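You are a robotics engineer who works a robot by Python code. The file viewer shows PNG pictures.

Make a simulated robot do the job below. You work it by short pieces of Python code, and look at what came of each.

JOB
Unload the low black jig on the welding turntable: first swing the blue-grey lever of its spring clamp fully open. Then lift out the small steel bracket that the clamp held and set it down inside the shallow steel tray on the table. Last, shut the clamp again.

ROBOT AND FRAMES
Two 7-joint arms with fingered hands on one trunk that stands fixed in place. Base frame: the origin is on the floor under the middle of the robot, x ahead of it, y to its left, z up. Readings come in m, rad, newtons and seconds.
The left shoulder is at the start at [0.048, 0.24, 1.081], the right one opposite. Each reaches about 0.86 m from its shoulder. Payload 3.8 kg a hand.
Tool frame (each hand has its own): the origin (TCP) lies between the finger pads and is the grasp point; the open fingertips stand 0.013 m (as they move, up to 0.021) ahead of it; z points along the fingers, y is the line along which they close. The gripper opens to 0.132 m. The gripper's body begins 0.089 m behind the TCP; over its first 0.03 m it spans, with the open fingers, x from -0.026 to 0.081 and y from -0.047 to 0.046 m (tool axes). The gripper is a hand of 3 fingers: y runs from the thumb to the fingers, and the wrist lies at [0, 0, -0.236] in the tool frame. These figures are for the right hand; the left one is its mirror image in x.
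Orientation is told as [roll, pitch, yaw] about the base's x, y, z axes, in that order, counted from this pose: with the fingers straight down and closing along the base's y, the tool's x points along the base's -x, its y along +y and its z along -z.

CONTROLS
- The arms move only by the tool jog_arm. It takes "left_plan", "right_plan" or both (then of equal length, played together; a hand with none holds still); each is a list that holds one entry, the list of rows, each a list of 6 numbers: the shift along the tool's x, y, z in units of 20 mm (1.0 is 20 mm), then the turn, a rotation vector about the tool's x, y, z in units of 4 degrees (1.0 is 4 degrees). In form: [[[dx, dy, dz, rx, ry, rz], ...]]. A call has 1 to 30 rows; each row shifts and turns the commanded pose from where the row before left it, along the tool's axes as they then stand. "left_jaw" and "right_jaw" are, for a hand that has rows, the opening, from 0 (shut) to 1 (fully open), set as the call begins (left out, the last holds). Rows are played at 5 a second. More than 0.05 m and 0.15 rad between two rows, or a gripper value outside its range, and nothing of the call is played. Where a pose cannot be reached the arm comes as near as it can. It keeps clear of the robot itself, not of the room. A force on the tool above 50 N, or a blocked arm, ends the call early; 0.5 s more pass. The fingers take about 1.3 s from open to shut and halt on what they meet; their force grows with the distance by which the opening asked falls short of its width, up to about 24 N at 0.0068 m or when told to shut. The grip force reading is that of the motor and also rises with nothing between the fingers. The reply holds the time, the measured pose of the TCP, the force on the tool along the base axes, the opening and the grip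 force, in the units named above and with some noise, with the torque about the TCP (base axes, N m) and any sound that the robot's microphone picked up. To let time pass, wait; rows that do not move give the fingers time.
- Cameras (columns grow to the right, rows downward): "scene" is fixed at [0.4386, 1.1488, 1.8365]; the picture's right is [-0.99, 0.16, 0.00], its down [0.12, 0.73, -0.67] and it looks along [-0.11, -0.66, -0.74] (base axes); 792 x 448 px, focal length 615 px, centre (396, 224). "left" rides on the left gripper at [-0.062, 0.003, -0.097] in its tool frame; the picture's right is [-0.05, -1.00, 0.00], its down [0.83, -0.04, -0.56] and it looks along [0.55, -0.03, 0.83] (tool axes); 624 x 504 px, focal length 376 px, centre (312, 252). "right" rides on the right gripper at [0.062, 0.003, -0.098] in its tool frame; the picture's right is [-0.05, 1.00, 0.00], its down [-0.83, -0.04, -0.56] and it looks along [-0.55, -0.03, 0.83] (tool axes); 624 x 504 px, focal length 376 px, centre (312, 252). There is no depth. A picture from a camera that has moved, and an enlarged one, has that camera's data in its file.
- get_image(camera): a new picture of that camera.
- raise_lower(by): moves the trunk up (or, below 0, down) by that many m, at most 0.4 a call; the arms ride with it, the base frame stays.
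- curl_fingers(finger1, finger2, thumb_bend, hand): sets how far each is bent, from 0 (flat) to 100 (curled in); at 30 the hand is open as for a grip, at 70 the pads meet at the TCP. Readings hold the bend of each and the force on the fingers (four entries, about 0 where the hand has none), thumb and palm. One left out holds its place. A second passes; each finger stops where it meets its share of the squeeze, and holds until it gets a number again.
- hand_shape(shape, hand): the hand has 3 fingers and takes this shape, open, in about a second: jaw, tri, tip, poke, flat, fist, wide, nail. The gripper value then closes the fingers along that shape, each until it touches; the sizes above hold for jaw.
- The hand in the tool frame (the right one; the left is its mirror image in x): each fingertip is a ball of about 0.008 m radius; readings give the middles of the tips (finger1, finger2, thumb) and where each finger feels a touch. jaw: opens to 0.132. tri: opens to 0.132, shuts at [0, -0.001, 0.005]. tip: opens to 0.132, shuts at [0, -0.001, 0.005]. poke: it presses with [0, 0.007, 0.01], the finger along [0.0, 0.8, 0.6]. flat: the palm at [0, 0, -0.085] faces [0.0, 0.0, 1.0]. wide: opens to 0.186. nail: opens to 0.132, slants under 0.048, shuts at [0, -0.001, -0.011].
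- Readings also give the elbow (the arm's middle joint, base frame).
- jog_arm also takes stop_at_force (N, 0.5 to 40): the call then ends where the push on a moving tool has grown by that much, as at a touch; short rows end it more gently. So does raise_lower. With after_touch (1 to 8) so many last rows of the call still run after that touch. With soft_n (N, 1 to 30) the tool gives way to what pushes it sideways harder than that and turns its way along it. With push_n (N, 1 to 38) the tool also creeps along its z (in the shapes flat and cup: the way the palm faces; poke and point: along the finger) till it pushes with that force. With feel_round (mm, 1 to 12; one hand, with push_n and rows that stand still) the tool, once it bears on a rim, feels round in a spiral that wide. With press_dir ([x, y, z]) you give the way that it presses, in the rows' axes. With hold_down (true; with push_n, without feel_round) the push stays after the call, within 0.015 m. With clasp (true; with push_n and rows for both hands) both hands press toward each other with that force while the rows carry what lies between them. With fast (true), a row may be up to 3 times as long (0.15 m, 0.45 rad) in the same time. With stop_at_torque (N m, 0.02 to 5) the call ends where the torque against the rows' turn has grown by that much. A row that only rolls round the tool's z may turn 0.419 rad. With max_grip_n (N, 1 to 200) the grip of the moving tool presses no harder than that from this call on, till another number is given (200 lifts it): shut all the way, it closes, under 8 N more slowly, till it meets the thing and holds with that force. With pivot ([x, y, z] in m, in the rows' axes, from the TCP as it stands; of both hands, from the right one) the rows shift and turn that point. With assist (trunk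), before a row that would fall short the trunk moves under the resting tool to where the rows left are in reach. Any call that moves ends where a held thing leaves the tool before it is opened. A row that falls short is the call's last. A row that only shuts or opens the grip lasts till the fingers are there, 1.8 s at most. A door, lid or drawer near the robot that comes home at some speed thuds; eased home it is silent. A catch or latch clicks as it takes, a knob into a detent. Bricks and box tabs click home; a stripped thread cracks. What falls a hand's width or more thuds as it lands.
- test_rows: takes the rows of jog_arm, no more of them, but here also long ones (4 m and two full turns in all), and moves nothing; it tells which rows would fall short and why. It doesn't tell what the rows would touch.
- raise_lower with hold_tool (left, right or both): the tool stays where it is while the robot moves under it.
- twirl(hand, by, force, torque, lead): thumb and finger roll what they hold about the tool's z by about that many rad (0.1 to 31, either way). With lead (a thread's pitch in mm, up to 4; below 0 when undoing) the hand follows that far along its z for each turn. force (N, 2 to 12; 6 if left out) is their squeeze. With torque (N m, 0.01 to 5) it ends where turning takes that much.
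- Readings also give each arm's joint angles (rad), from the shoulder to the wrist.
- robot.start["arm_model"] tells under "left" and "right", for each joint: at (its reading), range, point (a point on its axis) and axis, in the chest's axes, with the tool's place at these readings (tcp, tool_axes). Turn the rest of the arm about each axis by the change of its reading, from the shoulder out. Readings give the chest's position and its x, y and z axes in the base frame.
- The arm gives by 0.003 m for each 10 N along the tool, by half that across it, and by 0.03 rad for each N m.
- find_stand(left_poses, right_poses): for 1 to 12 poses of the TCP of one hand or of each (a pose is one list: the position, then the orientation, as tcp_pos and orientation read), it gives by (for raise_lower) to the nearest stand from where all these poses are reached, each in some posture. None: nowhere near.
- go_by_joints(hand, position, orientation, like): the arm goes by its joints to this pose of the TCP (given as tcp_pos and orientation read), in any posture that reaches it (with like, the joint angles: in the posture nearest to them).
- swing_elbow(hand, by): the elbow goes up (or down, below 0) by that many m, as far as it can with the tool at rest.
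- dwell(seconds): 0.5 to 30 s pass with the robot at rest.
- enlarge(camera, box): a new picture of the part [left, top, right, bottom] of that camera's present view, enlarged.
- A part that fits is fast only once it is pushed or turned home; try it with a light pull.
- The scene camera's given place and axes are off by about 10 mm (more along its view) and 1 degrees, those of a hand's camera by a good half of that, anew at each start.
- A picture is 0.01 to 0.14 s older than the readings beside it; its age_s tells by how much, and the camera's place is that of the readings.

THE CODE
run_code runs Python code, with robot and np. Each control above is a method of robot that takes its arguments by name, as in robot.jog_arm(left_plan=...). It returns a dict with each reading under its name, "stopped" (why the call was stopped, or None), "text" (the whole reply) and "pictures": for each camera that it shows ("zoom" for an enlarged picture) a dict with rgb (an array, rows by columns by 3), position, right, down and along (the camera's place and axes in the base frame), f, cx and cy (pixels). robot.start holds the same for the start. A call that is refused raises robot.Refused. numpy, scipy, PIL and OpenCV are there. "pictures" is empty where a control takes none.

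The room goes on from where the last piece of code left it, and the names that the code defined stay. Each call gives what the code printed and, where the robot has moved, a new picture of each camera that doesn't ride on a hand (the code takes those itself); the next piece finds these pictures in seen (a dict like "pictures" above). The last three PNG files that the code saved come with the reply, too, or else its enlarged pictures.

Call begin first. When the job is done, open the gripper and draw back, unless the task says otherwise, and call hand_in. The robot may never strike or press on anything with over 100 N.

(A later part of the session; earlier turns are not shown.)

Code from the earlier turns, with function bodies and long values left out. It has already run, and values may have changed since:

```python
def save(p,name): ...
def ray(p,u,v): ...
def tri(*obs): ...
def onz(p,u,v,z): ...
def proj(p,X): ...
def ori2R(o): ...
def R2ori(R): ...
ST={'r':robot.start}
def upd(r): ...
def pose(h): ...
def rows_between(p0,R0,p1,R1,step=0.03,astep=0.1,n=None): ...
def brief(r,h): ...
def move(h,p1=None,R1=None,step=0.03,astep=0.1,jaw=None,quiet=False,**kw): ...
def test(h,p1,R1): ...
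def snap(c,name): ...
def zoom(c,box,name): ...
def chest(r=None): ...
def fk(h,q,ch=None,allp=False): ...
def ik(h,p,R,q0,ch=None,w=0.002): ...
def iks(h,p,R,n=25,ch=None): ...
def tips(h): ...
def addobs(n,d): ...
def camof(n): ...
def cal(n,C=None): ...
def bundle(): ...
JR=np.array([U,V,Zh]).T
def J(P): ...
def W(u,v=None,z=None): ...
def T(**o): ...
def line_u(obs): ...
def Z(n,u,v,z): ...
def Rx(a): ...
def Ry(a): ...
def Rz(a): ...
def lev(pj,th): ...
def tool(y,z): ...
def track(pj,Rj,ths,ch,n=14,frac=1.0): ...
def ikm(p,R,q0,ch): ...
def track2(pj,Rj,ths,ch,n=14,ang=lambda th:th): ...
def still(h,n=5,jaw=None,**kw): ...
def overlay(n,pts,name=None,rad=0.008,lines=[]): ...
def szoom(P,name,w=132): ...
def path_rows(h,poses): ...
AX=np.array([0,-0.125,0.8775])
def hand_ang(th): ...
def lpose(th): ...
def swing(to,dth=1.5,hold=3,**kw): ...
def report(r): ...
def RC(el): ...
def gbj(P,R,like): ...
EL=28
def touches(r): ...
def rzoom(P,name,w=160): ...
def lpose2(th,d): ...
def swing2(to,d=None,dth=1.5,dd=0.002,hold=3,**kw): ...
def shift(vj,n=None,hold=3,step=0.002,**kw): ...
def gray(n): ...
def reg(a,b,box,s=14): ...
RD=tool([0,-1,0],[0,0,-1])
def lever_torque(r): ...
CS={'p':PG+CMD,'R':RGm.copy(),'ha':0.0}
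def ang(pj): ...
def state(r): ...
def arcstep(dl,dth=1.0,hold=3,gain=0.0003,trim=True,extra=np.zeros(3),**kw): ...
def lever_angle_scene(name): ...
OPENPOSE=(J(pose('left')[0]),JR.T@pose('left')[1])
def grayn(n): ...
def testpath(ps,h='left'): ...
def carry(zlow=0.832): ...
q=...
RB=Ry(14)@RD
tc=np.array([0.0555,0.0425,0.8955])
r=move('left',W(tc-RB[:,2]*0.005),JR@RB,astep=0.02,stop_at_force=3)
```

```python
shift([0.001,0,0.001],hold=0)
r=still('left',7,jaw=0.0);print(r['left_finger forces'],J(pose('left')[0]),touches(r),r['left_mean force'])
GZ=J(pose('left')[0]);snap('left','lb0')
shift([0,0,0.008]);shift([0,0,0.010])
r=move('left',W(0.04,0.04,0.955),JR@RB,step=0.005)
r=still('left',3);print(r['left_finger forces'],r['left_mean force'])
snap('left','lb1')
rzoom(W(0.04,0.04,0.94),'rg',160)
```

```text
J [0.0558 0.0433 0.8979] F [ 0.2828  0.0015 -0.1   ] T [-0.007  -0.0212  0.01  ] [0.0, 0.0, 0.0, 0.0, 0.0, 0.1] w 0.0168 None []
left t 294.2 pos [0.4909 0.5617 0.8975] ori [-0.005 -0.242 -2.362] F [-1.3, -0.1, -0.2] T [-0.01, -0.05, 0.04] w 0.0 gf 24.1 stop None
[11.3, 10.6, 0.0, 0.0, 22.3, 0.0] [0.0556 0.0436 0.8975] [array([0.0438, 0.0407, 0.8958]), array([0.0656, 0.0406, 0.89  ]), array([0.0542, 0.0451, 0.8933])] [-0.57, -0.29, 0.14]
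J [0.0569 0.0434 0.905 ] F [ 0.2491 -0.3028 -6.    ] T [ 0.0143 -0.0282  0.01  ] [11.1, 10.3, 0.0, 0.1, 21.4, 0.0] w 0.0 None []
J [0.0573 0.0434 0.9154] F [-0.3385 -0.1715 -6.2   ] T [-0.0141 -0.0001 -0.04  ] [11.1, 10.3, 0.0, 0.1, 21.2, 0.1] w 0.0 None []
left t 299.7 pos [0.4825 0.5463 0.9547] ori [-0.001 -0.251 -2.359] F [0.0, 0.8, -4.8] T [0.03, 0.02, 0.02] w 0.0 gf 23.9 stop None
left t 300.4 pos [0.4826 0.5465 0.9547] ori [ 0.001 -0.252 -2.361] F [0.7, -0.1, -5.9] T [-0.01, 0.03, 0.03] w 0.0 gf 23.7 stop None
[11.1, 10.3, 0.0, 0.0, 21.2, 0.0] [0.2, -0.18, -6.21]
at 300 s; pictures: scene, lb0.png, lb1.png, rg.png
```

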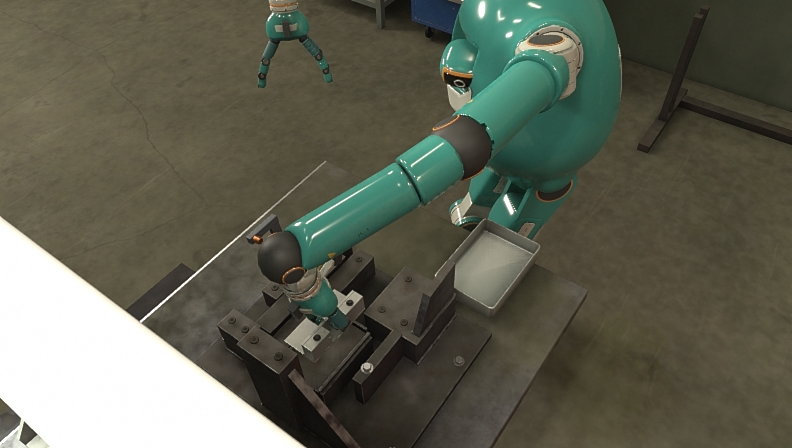

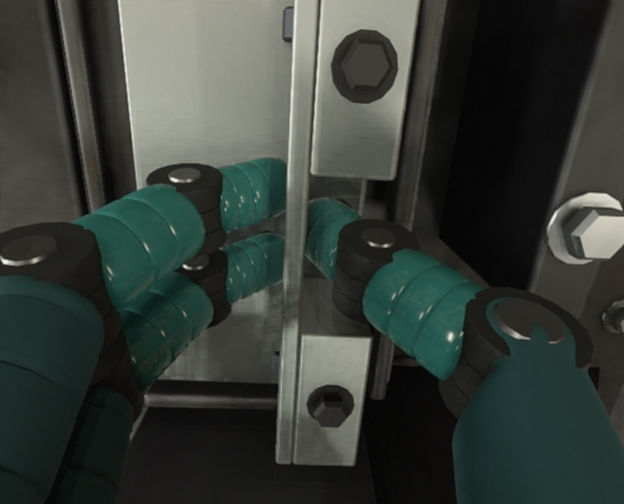

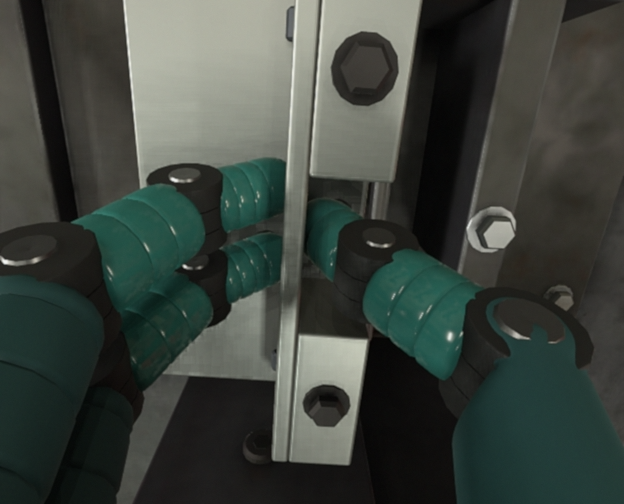

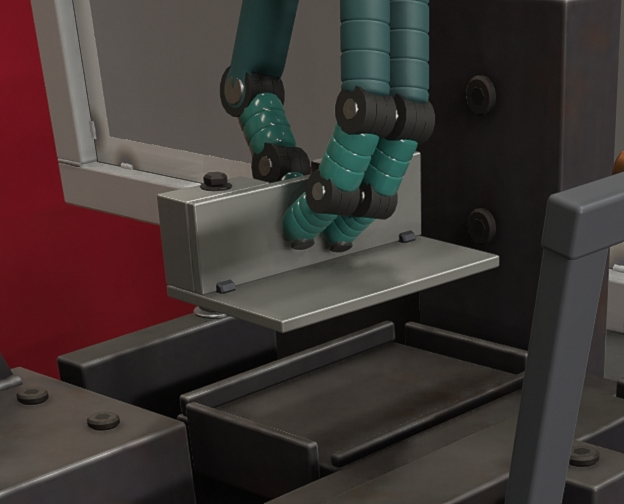

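```python
way=[(W(-0.12,0.03,0.955),JR@RB),(W(-0.26,0.04,0.945),JR@RB),(W(-0.285,0.10,0.905),JR@RB),(W(-0.30,0.168,0.895),JR@RB),(W(-0.30,0.168,0.828),JR@RB)]
testpath(way)
for P,R1 in way[:2]:
    r=move('left',P,R1,step=0.012)
    if r['stopped']:break
print(r['left_joint angles'],r['left_finger forces'])
test('right',[0.42,0.0,1.02],[0,-0.2,2.15])
move('right',[0.42,0.0,1.02],[0,-0.2,2.15])
snap('left','lb1')
rzoom(W(-0.29,0.13,0.86),'rg',260)
```

```text
12 every row is in reach
left fingertips at the last pose, as now bent (base frame): [[0.147, 0.386, 0.824], [0.164, 0.402, 0.818], [0.144, 0.406, 0.822]]
left t 303.6 pos [0.3739 0.4304 0.9543] ori [ 0.001 -0.245 -2.361] F [0.2, 0.1, -6.0] T [-0.03, 0.02, 0.01] w 0.0 gf 25.0 stop None
left t 306.4 pos [0.2708 0.3372 0.944 ] ori [ 0.004 -0.237 -2.361] F [0.0, 1.0, -5.7] T [0.0, -0.02, -0.02] w 0.0 gf 24.0 stop None
[1.972, 1.854, -2.032, 2.293, 1.894, -1.211, -0.14] [11.1, 10.4, 0.0, 0.0, 21.3, 0.0]
every row is in reach
right fingertips at the last pose, as now bent (base frame): [[0.365, -0.049, 1.013], [0.352, -0.029, 1.018], [0.483, 0.043, 1.017]]
right t 308.2 pos [ 0.4215 -0.0005  1.0213] ori [-0.005 -0.203  2.153] F [-0.4, -0.1, -0.3] T [-0.02, 0.02, 0.03] w 0.1322 gf 0.0 stop None
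at 308 s; pictures: scene, lb1.png, rg.png
```

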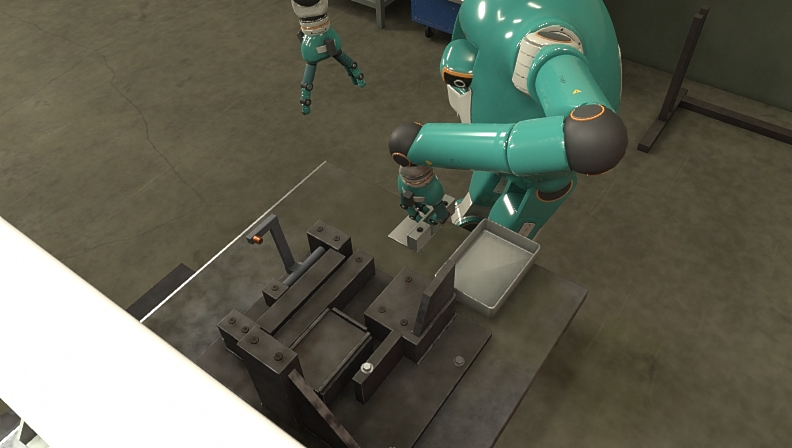

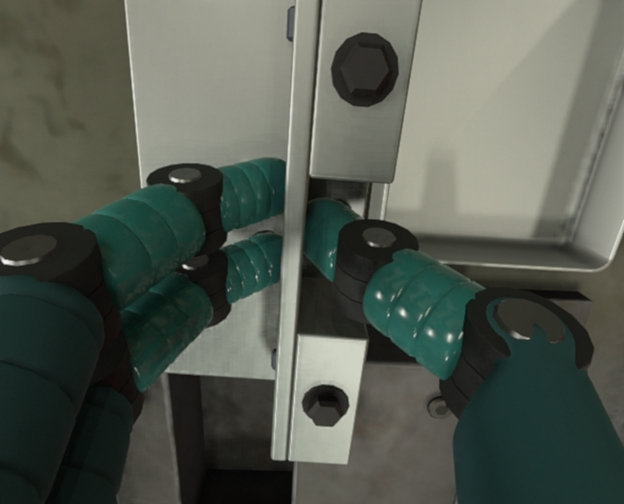

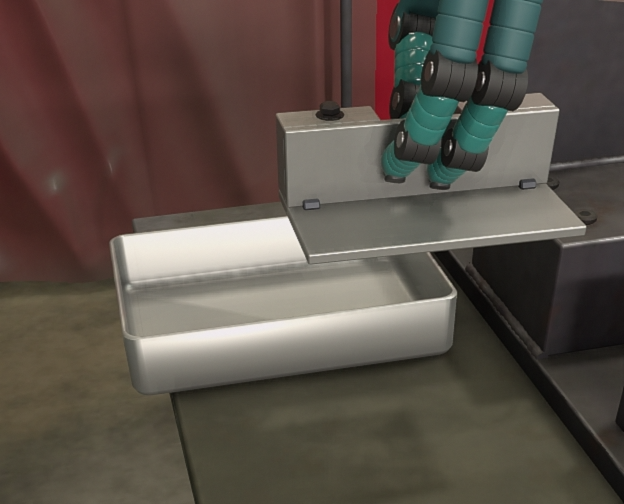

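```python
for P,R1 in way[2:4]:
    r=move('left',P,R1,step=0.01)
    if r['stopped']:break
print(J(pose('left')[0]),r['left_joint angles'],r['left_finger forces'],[l for l in r['text'].split('\n') if 'reach' in l])
snap('left','lb1')
rzoom(W(-0.30,0.15,0.85),'rg',220)
szoom(W(-0.30,0.15,0.85),'sq',200)
print(Z('lb1',*proj(cal('lb1'),W(-0.214,0.22,0.843)),0.843))
```

```text
left t 310.2 pos [0.2083 0.3623 0.9041] ori [-0.005 -0.244 -2.362] F [0.4, 0.6, -6.4] T [-0.02, -0.02, 0.02] w 0.0 gf 23.8 stop None
left t 312.2 pos [0.1521 0.3986 0.8953] ori [-0.003 -0.243 -2.36 ] F [0.0, -0.2, -6.0] T [0.01, 0.03, -0.01] w 0.0 gf 23.7 stop None
[-0.2999  0.1659  0.8953] [1.847, 2.302, -2.183, 2.457, 1.649, -1.225, -0.396] [11.0, 10.7, 0.0, 0.0, 21.6, 0.1] []
[-0.214  0.22   0.843]
at 312 s; pictures: scene, lb1.png, rg.png, sq.png
```

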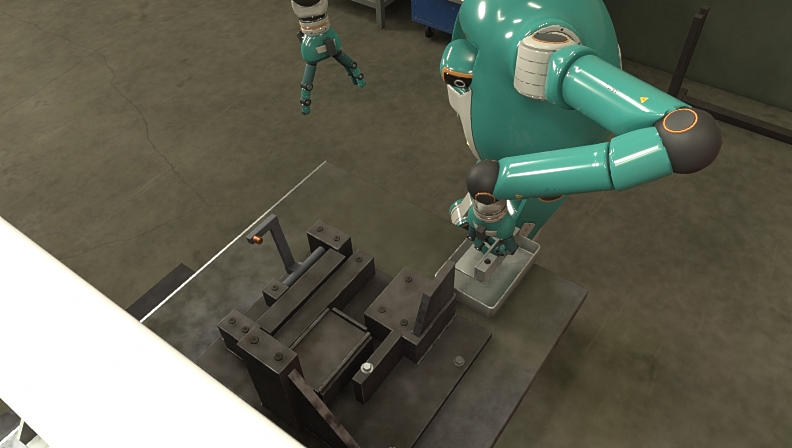

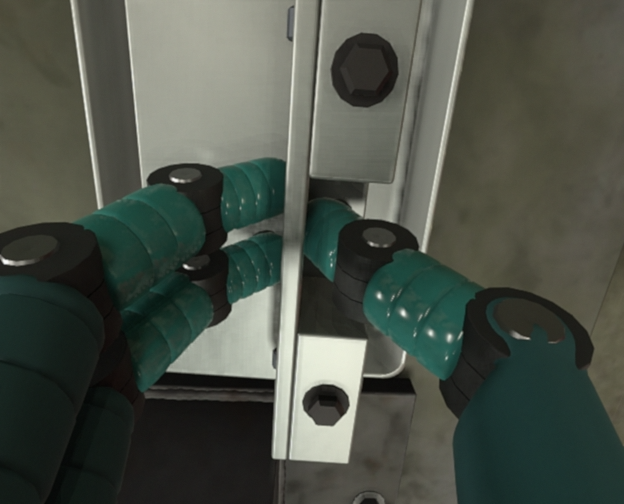

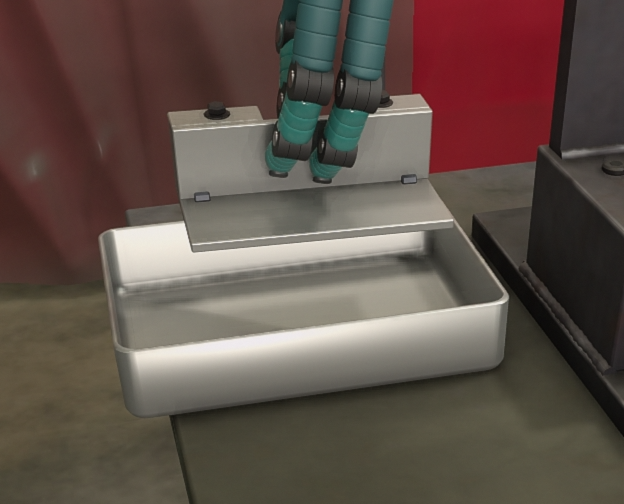

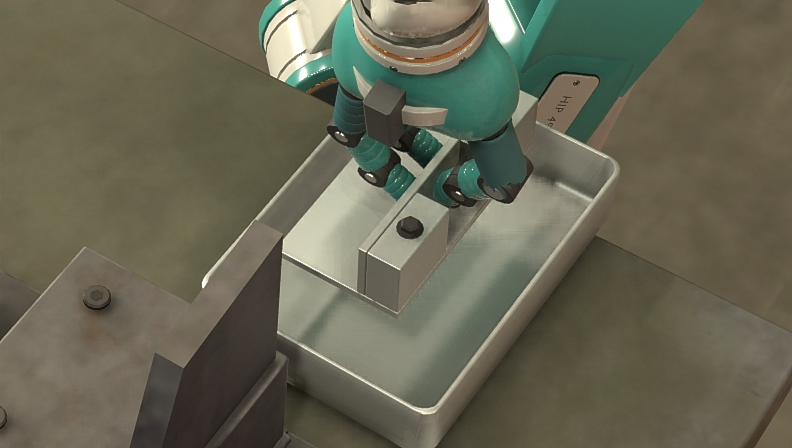

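```python
print([Z('lb1',*uv,0.843) for uv in [(88,120),(447,150),(385,377),(200,388)]])
r=move('left',W(-0.302,0.166,0.85),JR@RB,step=0.004,stop_at_force=3)
print(J(pose('left')[0]))
if not r['stopped']:
    r=move('left',W(-0.302,0.166,0.82),JR@RB,step=0.0015,stop_at_force=4)
r=still('left',3);print(J(pose('left')[0]),r['left_mean force'])
snap('left','lb1')
rzoom(W(-0.30,0.15,0.85),'rg',220)
```

```text
[array([-0.3247,  0.0847,  0.843 ]), array([-0.3209,  0.2256,  0.843 ]), array([-0.2084,  0.2145,  0.843 ]), array([-0.1979,  0.1209,  0.843 ])]
left t 315.0 pos [0.1497 0.397  0.8521] ori [-0.003 -0.243 -2.36 ] F [-0.6, 0.4, -6.5] T [-0.03, -0.01, 0.05] w 0.0 gf 24.1 stop None
[-0.3027  0.1665  0.8521]
left t 318.8 pos [0.1496 0.3967 0.8299] ori [ 0.004 -0.252 -2.361] F [0.7, 0.1, -4.8] T [0.0, -0.05, -0.02] w 0.0 gf 23.7 stop stopped in row 17 (left hand): the force on the tool changed by as much as was asked; the commanded pose now lies on the row's line, as far along as the tool got
left t 320.1 pos [0.1495 0.3967 0.8297] ori [ 0.004 -0.252 -2.363] F [0.1, -0.4, -3.5] T [0.01, -0.03, 0.0] w 0.0 gf 23.7 stop None
[-0.3031  0.1664  0.8297] [0.23, -0.07, -5.2]
at 320 s; pictures: scene, lb1.png, rg.png
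```

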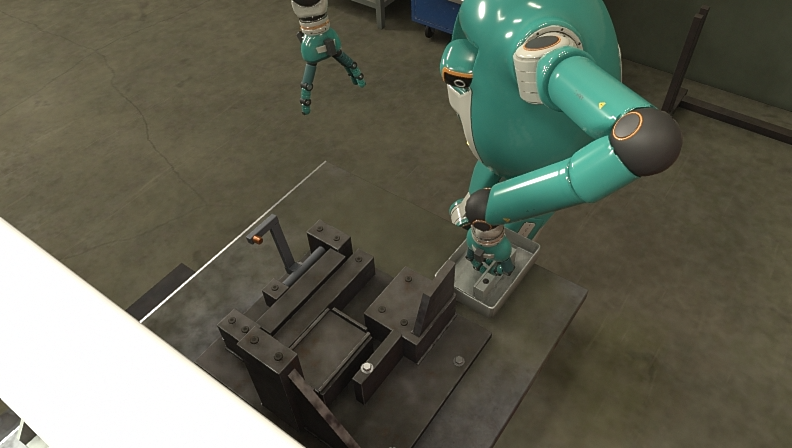

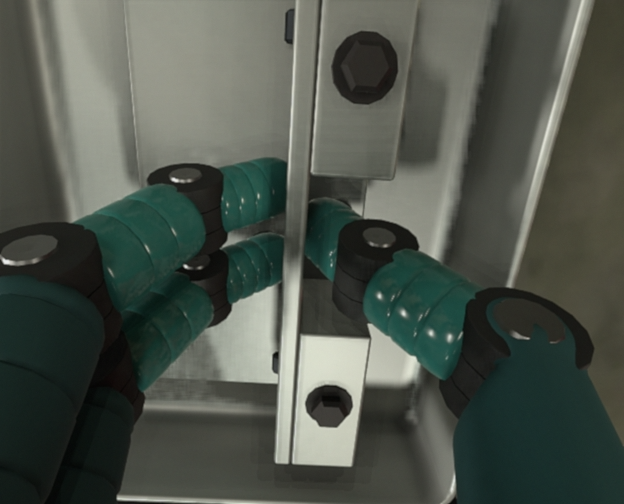

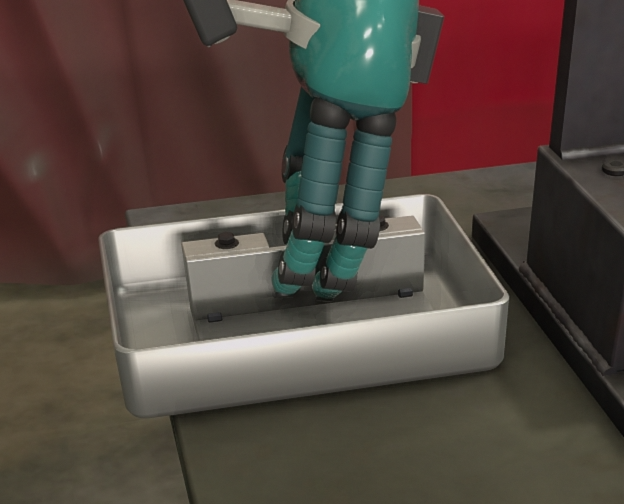

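```python
for i in range(5):
    r=shift([0,0,-0.001])
    if r['left_mean force'][2]>-1.0:break
r=still('left',5,jaw=0.13);print(r['left_finger forces'])
testpath([(W(-0.297,0.166,0.875),JR@RB),(W(-0.29,0.14,0.90),JR@RB),(W(-0.26,0.04,0.96),JR@RB)])
r=move('left',W(-0.297,0.166,0.875),JR@RB,step=0.005,stop_at_force=3)
if not r['stopped']:
    move('left',W(-0.29,0.14,0.90),JR@RB,step=0.015)
    move('left',W(-0.26,0.04,0.96),JR@RB,step=0.02)
rzoom(W(-0.30,0.15,0.85),'rg',220)
szoom(W(-0.30,0.15,0.85),'sq',200)
```

```text
J [-0.3031  0.1664  0.8295] F [ 0.3758 -0.2031 -0.61  ] T [-0.0776 -0.0358 -0.01  ] [11.1, 11.7, 0.0, 0.0, 22.9, 0.1] w 0.0 None []
left t 323.3 pos [0.1493 0.3968 0.8295] ori [ 0.002 -0.253 -2.361] F [0.2, 0.1, 0.5] T [0.0, -0.01, -0.02] w 0.0166 gf 0.0 stop None
[0.0, 0.1, 0.0, 0.0, 0.1, 0.1]
5 every row is in reach
left fingertips at the last pose, as now bent (base frame): [[0.271, 0.316, 0.958], [0.288, 0.333, 0.953], [0.255, 0.35, 0.957]]
left t 325.8 pos [0.1554 0.4008 0.8759] ori [ 0.007 -0.237 -2.362] F [0.0, 0.1, 0.3] T [-0.01, -0.02, -0.02] w 0.0166 gf 0.0 stop None
left t 326.9 pos [0.176  0.3874 0.9006] ori [-0.003 -0.244 -2.362] F [-0.7, -0.7, -1.2] T [0.01, 0.0, 0.01] w 0.0166 gf 0.0 stop None
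left t 328.7 pos [0.2701 0.3346 0.9584] ori [-0.003 -0.243 -2.362] F [-0.1, -0.1, 0.0] T [0.01, -0.01, 0.03] w 0.0166 gf 0.1 stop None
at 329 s; pictures: scene, rg.png, sq.png
```

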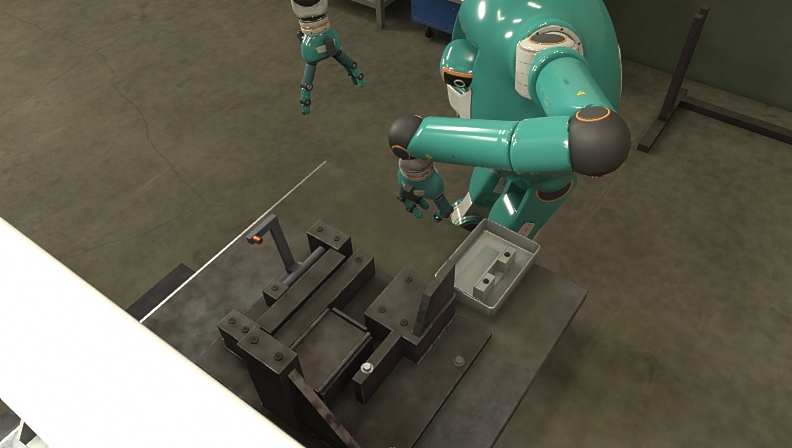

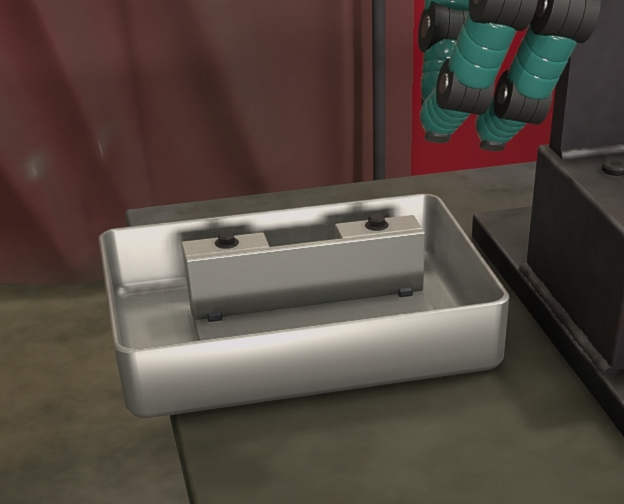

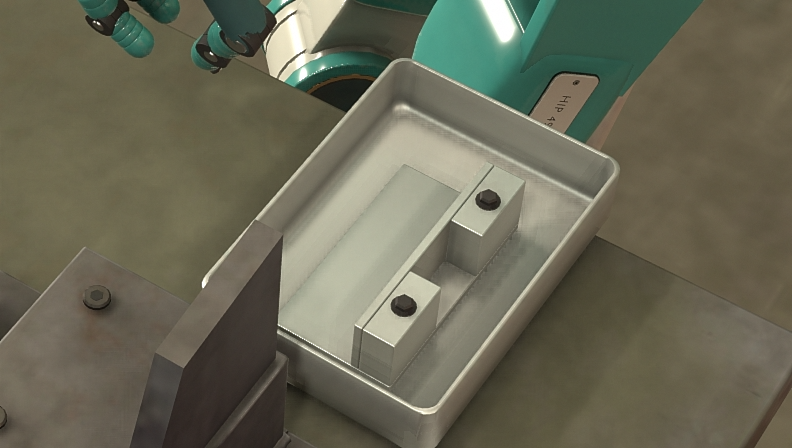

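```python
move('right',[0.50,-0.07,1.04],[0,-0.3,1.55])
THO=100.5
pgo=lev([-0.036,0.0055,0.897],THO);Ro=Rx(THO)@RC(EL);print(pgo,OPENPOSE[0])
way=[(W(-0.16,0.0,1.03),JR@RD),(W(-0.10,-0.03,1.06),JR@Ry(-35)@RD),(W(-0.12,-0.12,1.04),JR@Rx(70)@RC(EL)),(W(pgo+[-0.068,0,0.003]),JR@Ro),(W(pgo),JR@Ro)]
testpath(way)
for P,R1 in way[:4]:
    r=move('left',P,R1,step=0.025,astep=0.1,jaw=0.33)
    if r['stopped'] or np.linalg.norm(pose('left')[0]-P)>0.01:break
print(r['left_joint angles'],[Rx(-THO)@(J(t)-AX)+AX for t in tips('left')])
snap('left','lx')
szoom(W(-0.05,-0.13,0.95),'so3',190)
print(reg(grayn('so0'),grayn('so3'),(200,172,280,225),25))
```

```text
right t 330.5 pos [ 0.4995 -0.0697  1.0392] ori [-0.001 -0.299  1.552] F [0.3, 1.1, 0.0] T [0.04, 0.01, -0.06] w 0.1322 gf 0.0 stop None
[-0.036  -0.168   1.0023] [-0.0356 -0.1713  1.0008]
14 every row is in reach
left fingertips at the last pose, as now bent (base frame): [[0.591, 0.352, 0.988], [0.594, 0.348, 1.011], [0.559, 0.359, 1.005]]
left t 332.2 pos [0.3689 0.3833 1.0307] ori [ 0.002 -0.005 -2.361] F [-0.1, 0.1, 0.1] T [0.04, 0.0, 0.01] w 0.0419 gf 0.1 stop None
left t 334.7 pos [0.4318 0.3996 1.0607] ori [-0.002  0.614 -2.363] F [0.9, 0.6, 0.6] T [0.0, 0.0, 0.01] w 0.042 gf 0.1 stop None
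left t 337.6 pos [0.4825 0.3207 1.0398] ori [ 1.089  1.217 -0.785] F [-0.2, -0.3, -0.1] T [0.01, -0.01, -0.01] w 0.042 gf 0.0 stop None
left t 339.2 pos [0.5249 0.2984 1.0032] ori [-2.027  1.383  2.385] F [-0.3, 0.2, 0.7] T [-0.02, 0.0, 0.04] w 0.042 gf 0.1 stop None
[1.936, 0.37, -2.395, 1.494, 1.22, -2.014, 0.993] [array([-0.0859, -0.0054,  0.9188]), array([-0.0866,  0.018 ,  0.9203]), array([-0.1164,  0.0065,  0.8675])]
(array([ 0.01, -0.01]), 1.0)
at 339 s; pictures: scene, lx.png, so3.png
```

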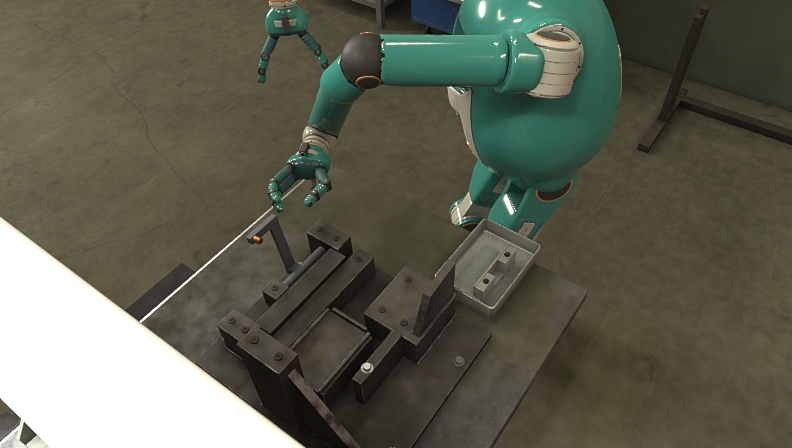

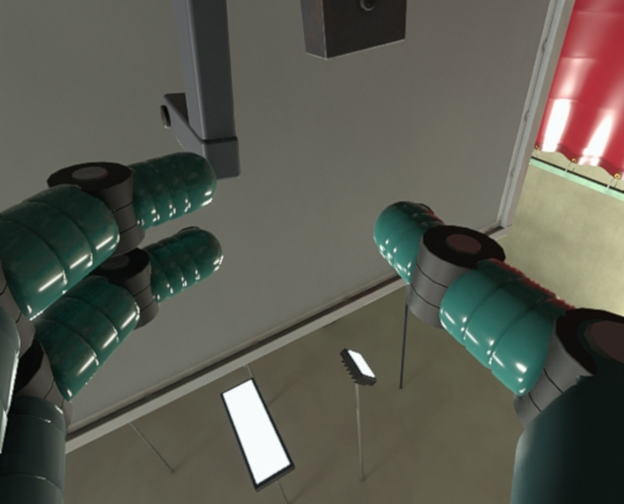

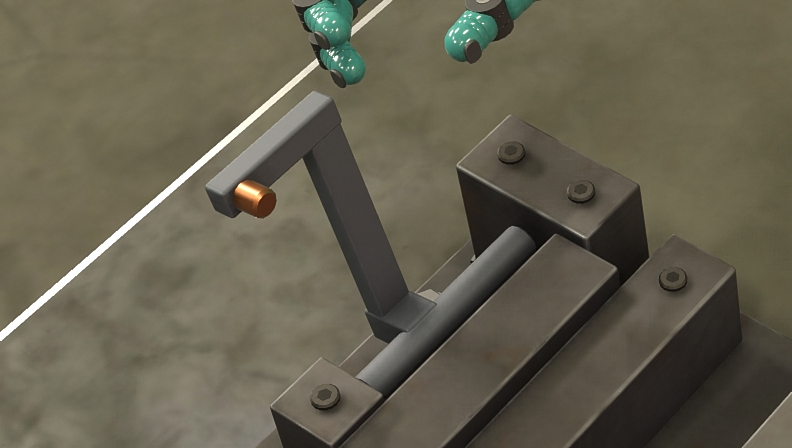

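```python
tgt=lev([-0.036,0.004,0.8975],THO)
r=move('left',W(tgt),JR@Ro,step=0.004,stop_at_force=3)
print([Rx(-THO)@(J(t)-AX)+AX for t in tips('left')])
snap('left','lx0')
r=still('left',7,jaw=0.0)
print(r['left_finger forces'],r['left_mean force'],[Rx(-THO)@(J(t)-AX)+AX for t in tips('left')])
print(state(r))
snap('left','lx')
szoom(W(-0.05,-0.13,0.95),'so3',190)
```

```text
left t 343.1 pos [0.5757 0.3474 1.0021] ori [-2.062  1.39   2.354] F [-0.4, 0.3, -0.2] T [-0.02, -0.06, -0.02] w 0.042 gf 0.2 stop None
[array([-0.0152, -0.006 ,  0.9199]), array([-0.016 ,  0.0174,  0.9213]), array([-0.046 ,  0.0054,  0.8686])]
left t 345.9 pos [0.5731 0.3495 1.0029] ori [-2.063  1.396  2.348] F [-5.0, 2.9, 2.5] T [-0.14, -0.05, -0.27] w 0.0056 gf 24.2 stop None
[12.9, 0.1, 0.0, 0.0, 21.8, 0.1] [-1.17, 0.94, 0.55] [array([-0.0205, -0.0062,  0.9116]), array([-0.0365,  0.0174,  0.8909]), array([-0.0353,  0.0054,  0.8882])]
(np.float64(101.6286182876247), array([-0.1704,  0.2381, -1.5714]), array([-0.0353,  0.0055,  0.8856]), array([100.1852,   0.5135,   0.2938]))
at 346 s; pictures: scene, lx0.png, lx.png, so3.png
```

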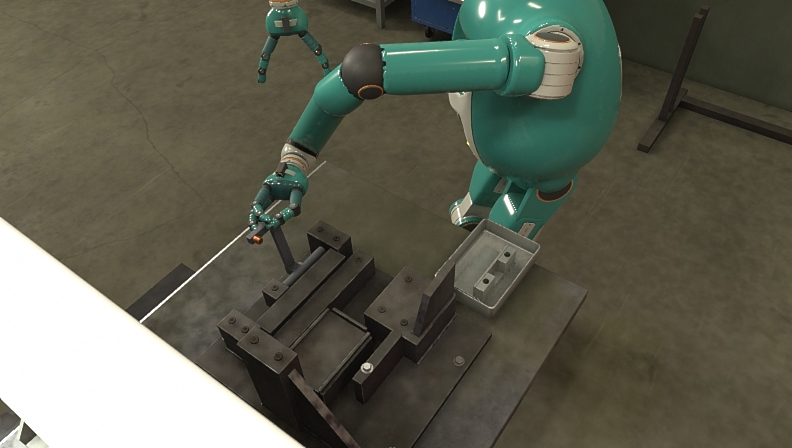

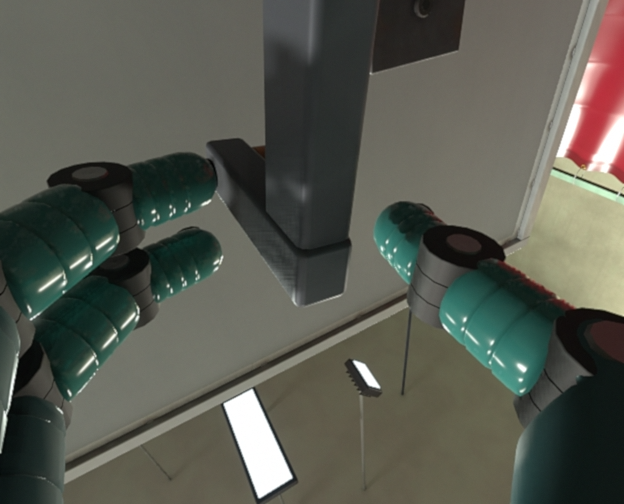

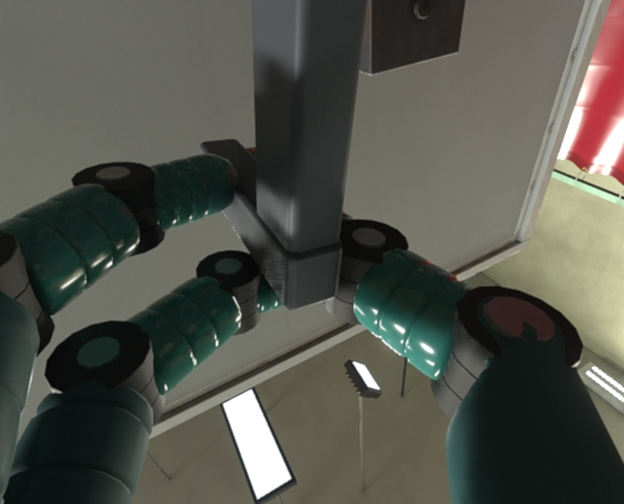

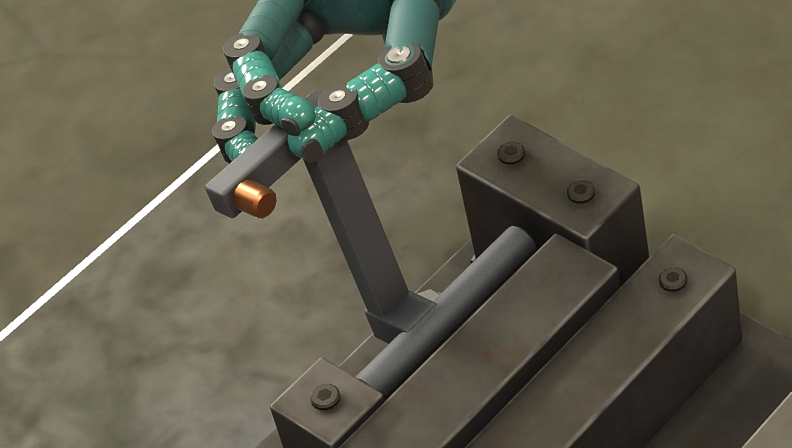

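```python
r=still('left',5,jaw=0.3)
shift(Rx(THO)@np.array([-0.0015,-0.0028,0]),hold=2)
r=still('left',7,jaw=0.0)
print(r['left_finger forces'],r['left_mean force'],[Rx(-THO)@(J(t)-AX)+AX for t in tips('left')])
print(state(r))
p,R=pose('left');CS['p'],CS['R']=J(p),JR.T@R
for i in range(10):
    r=arcstep(-5,dth=1.7,hold=3)
    if r['stopped'] or abs(r['Fl'][2])>14 or abs(r['Fl'][1])>10 or r['t'][1]>0.008 or 'reach' in r['text']:break
snap('left','lx')
szoom(W(-0.05,-0.06,0.95),'sq',170)
```

```text
left t 348.3 pos [0.5745 0.3498 1.003 ] ori [-2.063  1.396  2.348] F [-1.2, 0.5, 0.9] T [-0.01, 0.0, -0.01] w 0.0401 gf 0.1 stop None
J [-0.036  -0.1674  1.0003] F [-0.0781  0.0632 -0.16  ] T [-0.0284  0.014   0.02  ] [0.0, 0.1, 0.0, 0.0, 0.1, 0.1] w 0.0401 None []
left t 352.4 pos [0.575  0.3481 0.9988] ori [-2.06   1.39   2.339] F [1.3, 2.3, 1.1] T [-0.09, 0.03, -0.46] w 0.0134 gf 23.7 stop None
[10.0, 11.4, 0.1, 0.0, 22.4, 0.0] [0.34, 0.64, 0.57] [array([-0.0213, -0.0096,  0.914 ]), array([-0.0204,  0.0154,  0.9127]), array([-0.0352,  0.0015,  0.8898])]
(np.float64(102.47656371672022), array([ 0.6918,  0.5099, -0.3338]), array([-0.0352,  0.0018,  0.8854]), array([100.5305,  -0.0659,  -0.23  ]))
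th 99.1 tq -0.37 F [ 2.1 -0.7  3.7] thumb [-0.0348  0.003   0.8855] ha [96.5  0.  -0.4] [19.9, 11.4, 0.0, 0.0, 19.0, 0.0] w 0.0105  
th 94.2 tq -0.36 F [ 2.3 -0.   4.6] thumb [-0.0336  0.0026  0.8854] ha [93.1 -0.2 -0.2] [20.9, 11.9, 0.1, 0.1, 18.7, 0.0] w 0.0105  
th 89.2 tq -0.39 F [-1.9 -1.5  4.3] thumb [-0.0345  0.0026  0.8854] ha [89.1 -0.3 -0.3] [21.0, 11.3, 0.0, 0.1, 19.7, 0.0] w 0.0106  
th 84.5 tq -0.37 F [0.3 0.7 5.1] thumb [-0.0348  0.0042  0.8855] ha [84.1 -0.4 -0.3] [20.6, 11.7, 0.0, 0.1, 19.3, 0.1] w 0.0106  
th 79.1 tq -0.33 F [1.3 0.6 4.5] thumb [-0.0333  0.0022  0.8854] ha [79.4 -0.5  0.1] [20.1, 12.0, 0.0, 0.0, 18.7, 0.0] w 0.0107  
th 74.0 tq -0.28 F [-0.5  2.8  4.3] thumb [-0.0349  0.0025  0.8854] ha [74.  -0.6  0.1] [20.0, 12.2, 0.0, 0.0, 18.5, 0.0] w 0.011  
th 69.9 tq -0.36 F [1.3 2.6 4.9] thumb [-0.0363  0.0038  0.8855] ha [69.3 -0.5  0.3] [20.9, 12.0, 0.1, 0.0, 18.7, 0.0] w 0.0112  
th 65.1 tq -0.26 F [0.7 1.6 4.2] thumb [-0.0362  0.0023  0.8854] ha [64.6 -0.7 -0. ] [20.3, 11.3, 0.0, 0.1, 18.5, 0.0] w 0.0109  
th 59.9 tq -0.32 F [-0.   1.8  4.6] thumb [-0.0356  0.0031  0.8855] ha [59.8 -0.8  0.1] [20.9, 11.3, 0.1, 0.0, 18.6, 0.0] w 0.0108  
th 54.5 tq -0.30 F [-2.3  1.7  4.8] thumb [-0.0355  0.0032  0.8855] ha [55.2 -0.8  0.3] [21.5, 11.6, 0.0, 0.0, 19.0, 0.0] w 0.0108
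at 366 s; pictures: scene, lx.png, sq.png
```

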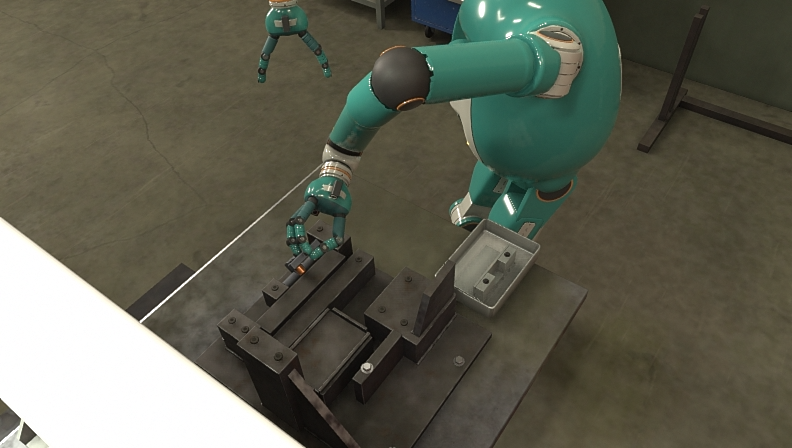

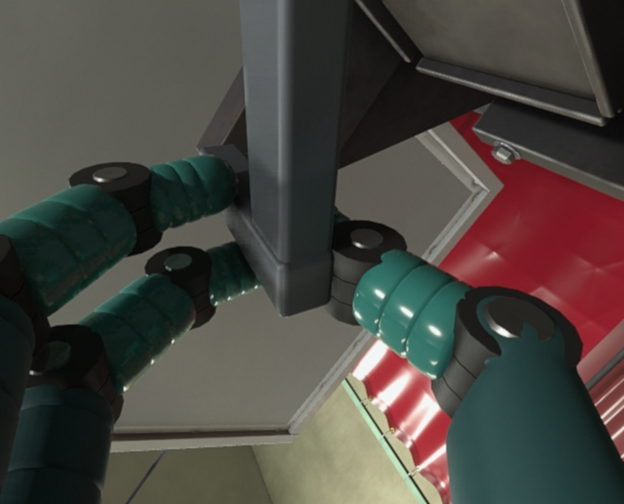

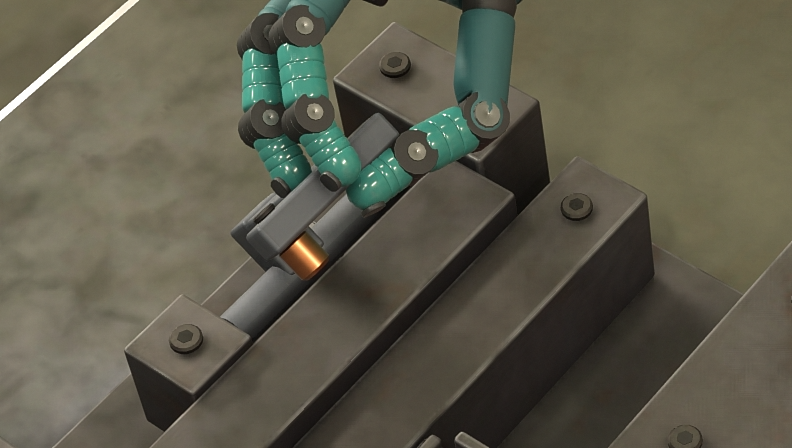

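```python
for i in range(20):
    th=r['th'];dl=-4 if th>36 else (-2.5 if th>22 else -1.5)
    r=arcstep(dl,dth=0.8 if th<36 else 1.5,hold=3)
    if r['stopped'] or np.linalg.norm(r['Fl'])>45 or abs(r['Fl'][1])>10 or r['t'][1]>0.008 or 'reach' in r['text'] or r['th']<9:break
snap('left','lx')
szoom(W(-0.03,-0.02,0.91),'sq',140)
```

```text
th 51.3 tq -0.26 F [1.3 1.  4. ] thumb [-0.0363  0.0029  0.8855] ha [50.8 -1.   0.3] [20.4, 10.6, 0.0, 0.1, 18.1, 0.0] w 0.0108  
th 46.4 tq -0.25 F [1.1 0.7 4. ] thumb [-0.0348  0.0036  0.8855] ha [46.8 -0.9  0.3] [21.0, 10.4, 0.1, 0.0, 17.9, 0.1] w 0.0108  
th 40.7 tq 0.05 F [-1.7  1.4  2. ] thumb [-0.0357  0.0047  0.8856] ha [42.7 -1.1  0.3] [21.1, 10.8, 0.0, 0.0, 19.8, 0.1] w 0.0108  
th 36.1 tq 0.40 F [-0.9 -0.4 -1.7] thumb [-0.0367  0.0039  0.8855] ha [37.5 -0.8  0.6] [17.3, 9.3, 0.1, 0.0, 20.1, 0.0] w 0.011  
th 32.2 tq 0.75 F [ 0.5 -0.  -4.5] thumb [-0.0365  0.0043  0.8856] ha [32.5 -0.6  0.4] [16.3, 8.9, 0.1, 0.1, 20.9, 0.0] w 0.0109  
th 28.6 tq 1.01 F [ 0.5  3.6 -5.4] thumb [-0.036   0.0044  0.8856] ha [29.7 -0.8  0.7] [16.3, 10.7, 0.1, 0.1, 20.7, 0.0] w 0.0105  
th 25.8 tq 1.17 F [-0.4  1.7 -7.5] thumb [-0.0365  0.0045  0.8856] ha [26.8 -0.7  0.6] [14.7, 9.7, 0.0, 0.0, 21.4, 0.0] w 0.01  
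th 22.5 tq 1.84 F [ -1.1   1.1 -12.7] thumb [-0.0358  0.003   0.8855] ha [23.6 -0.3  0.5] [13.9, 9.5, 0.0, 0.0, 24.5, 0.0] w 0.0094  
th 17.7 tq 2.58 F [ -0.4   1.5 -17.7] thumb [-0.0364  0.0061  0.8857] ha [20.3 -0.1  0.7] [12.0, 10.8, 0.1, 0.1, 28.7, 0.0] w 0.0103  
th 14.6 tq 3.40 F [  2.    2.  -23.9] thumb [-0.0363  0.0051  0.8856] ha [17.2 -0.4  0.5] [8.9, 10.9, 0.1, 0.0, 31.2, 0.0] w 0.01  
th 10.9 tq 3.82 F [  1.5   2.3 -27.5] thumb [-0.0356  0.0056  0.8856] ha [14.3 -0.3  0.7] [7.8, 10.4, 0.0, 0.1, 33.6, 0.1] w 0.0102  
th 8.4 tq 4.32 F [ -0.3   2.2 -31.6] thumb [-0.0361  0.0053  0.8856] ha [10.7 -0.2  0.5] [6.9, 9.7, 0.1, 0.1, 36.0, 0.0] w 0.0102
at 381 s; pictures: scene, lx.png, sq.png
```

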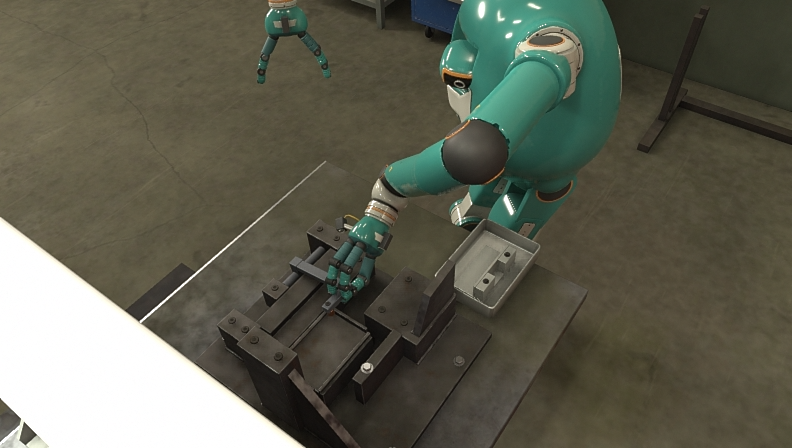

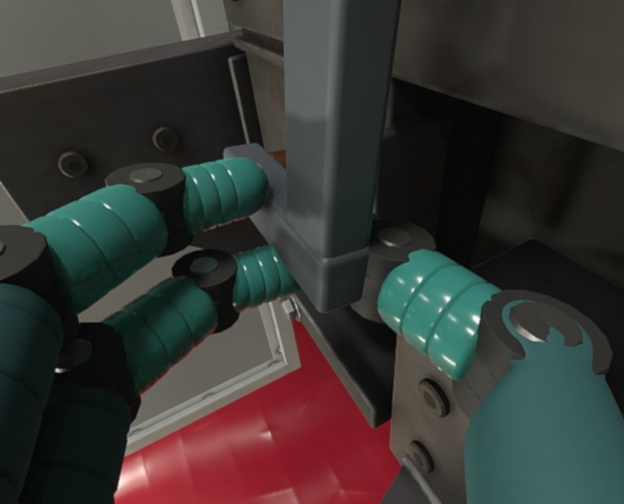

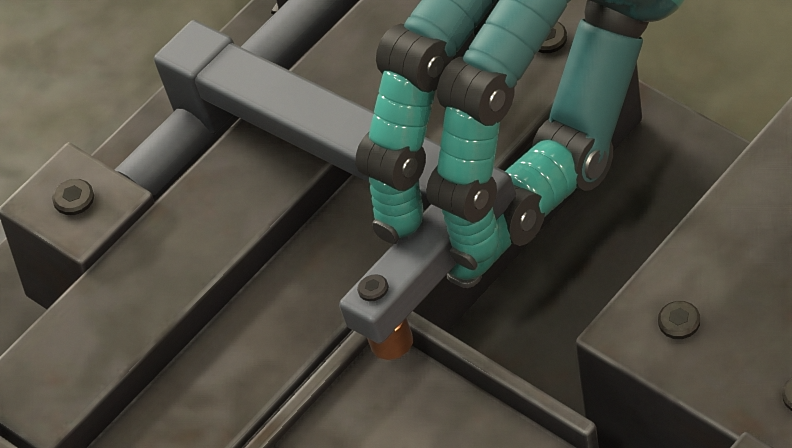

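```python
peak=0
for i in range(30):
    f=-r['Fl'][2];peak=max(peak,f);landed=(f<peak-3 and r['th']<2)
    r=arcstep(-2 if landed and f>12 else -1,dth=0.5,hold=3)
    if r['stopped'] or np.linalg.norm(r['Fl'])>47 or abs(r['Fl'][1])>10 or 'reach' in r['text'] or -r['Fl'][2]<4:break
print([J(t) for t in tips('left')])
snap('left','lx')
szoom(W(-0.03,-0.02,0.91),'sq',140)
```

```text
th 7.1 tq 4.74 F [  0.5   1.  -35. ] thumb [-0.037   0.0052  0.8856] ha [ 7.9 -0.2  0.8] [6.0, 7.8, 0.0, 0.0, 38.8, 0.0] w 0.0099  
th 6.0 tq 5.23 F [  2.3   0.  -39.7] thumb [-0.0372  0.0041  0.8855] ha [ 6.5 -0.6  0.7] [4.5, 4.4, 0.0, 0.0, 44.5, 0.0] w 0.009  
th 5.8 tq 4.71 F [  3.7   0.3 -36.1] thumb [-0.0371  0.0038  0.8855] ha [ 5.3 -0.5  0.5] [6.1, 4.1, 0.0, 0.0, 41.3, 0.0] w 0.0091  
th 4.0 tq 5.07 F [  0.7   1.6 -37.7] thumb [-0.0362  0.0052  0.8856] ha [ 4.7 -0.4  0.4] [6.7, 4.4, 0.0, 0.1, 43.2, 0.0] w 0.0092  
th 3.2 tq 5.17 F [  0.6   1.9 -39. ] thumb [-0.0365  0.0044  0.8856] ha [ 3.4 -0.4  0.4] [6.4, 4.7, 0.0, 0.1, 44.6, 0.0] w 0.0092  
th 2.0 tq 5.35 F [  0.1   1.8 -39.7] thumb [-0.0356  0.0067  0.8857] ha [ 2.3 -0.3  0.4] [5.8, 4.5, 0.0, 0.1, 44.4, 0.0] w 0.0092  
th 1.1 tq 5.39 F [ -0.6   2.1 -41. ] thumb [-0.0357  0.0043  0.8856] ha [ 0.9 -0.5  0.3] [4.7, 4.3, 0.0, 0.0, 44.7, 0.0] w 0.0092  
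th 1.1 tq 5.33 F [ -1.    1.8 -40.8] thumb [-0.0356  0.0042  0.8856] ha [-0.1 -0.9  0.1] [4.3, 3.4, 0.0, 0.0, 44.1, 0.0] w 0.009  
th 0.9 tq 5.22 F [ -1.3   2.5 -39.6] thumb [-0.0356  0.0041  0.8855] ha [-0.5 -0.8  0.7] [5.3, 3.6, 0.0, 0.1, 44.1, 0.0] w 0.0093  ['heard: click']
th 0.1 tq 5.35 F [ -1.    2.3 -40.1] thumb [-0.0357  0.0057  0.8856] ha [-0.7 -1.   0.6] [4.9, 3.6, 0.0, 0.0, 43.4, 0.1] w 0.0093  
th -0.2 tq 5.33 F [ -2.5   0.3 -40.3] thumb [-0.036   0.005   0.8856] ha [-1.2 -1.   0.5] [5.4, 3.5, 0.0, 0.0, 44.1, 0.0] w 0.0093  
th -1.6 tq 5.25 F [ -1.8   1.8 -39.6] thumb [-0.0365  0.0041  0.8855] ha [-1.8 -1.1  0.7] [5.5, 3.9, 0.0, 0.0, 44.1, 0.1] w 0.0093  
th -1.5 tq 4.98 F [ -0.5   0.7 -37.4] thumb [-0.0355  0.0055  0.8856] ha [-2.7 -1.3  0.3] [5.4, 3.5, 0.1, 0.0, 41.7, 0.0] w 0.0093  
th -1.1 tq 3.99 F [ -0.3   2.  -29.8] thumb [-0.0378  0.0046  0.8856] ha [-3.7 -1.1  0.4] [9.2, 3.0, 0.0, 0.1, 36.4, 0.0] w 0.0099  
th -1.3 tq 2.64 F [  0.   -0.2 -19.9] thumb [-0.0376  0.0058  0.8856] ha [-3.9 -1.2  0.3] [12.9, 2.9, 0.0, 0.0, 33.5, 0.0] w 0.0103  
th -1.6 tq 1.47 F [  0.3  -2.7 -10.8] thumb [-0.0348  0.0052  0.8856] ha [-4.5 -1.3  0.2] [16.2, 2.4, 0.0, 0.0, 27.5, 0.0] w 0.0104  
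th -1.4 tq 1.05 F [-0.7  1.  -6.5] thumb [-0.0379  0.0052  0.8856] ha [-3.1 -1.2  0.4] [19.0, 2.9, 0.1, 0.0, 26.3, 0.0] w 0.0104  
th -1.4 tq 0.24 F [ 0.4  2.2 -0.5] thumb [-0.0373  0.006   0.8857] ha [-3.3 -1.3  0.2] [21.9, 3.5, 0.0, 0.0, 23.9, 0.1] w 0.0101  
[array([-0.0275, -0.0042,  0.9074]), array([-0.0362,  0.018 ,  0.8954]), array([-0.0373,  0.0061,  0.8824])]
at 403 s; pictures: scene, lx.png, sq.png
```

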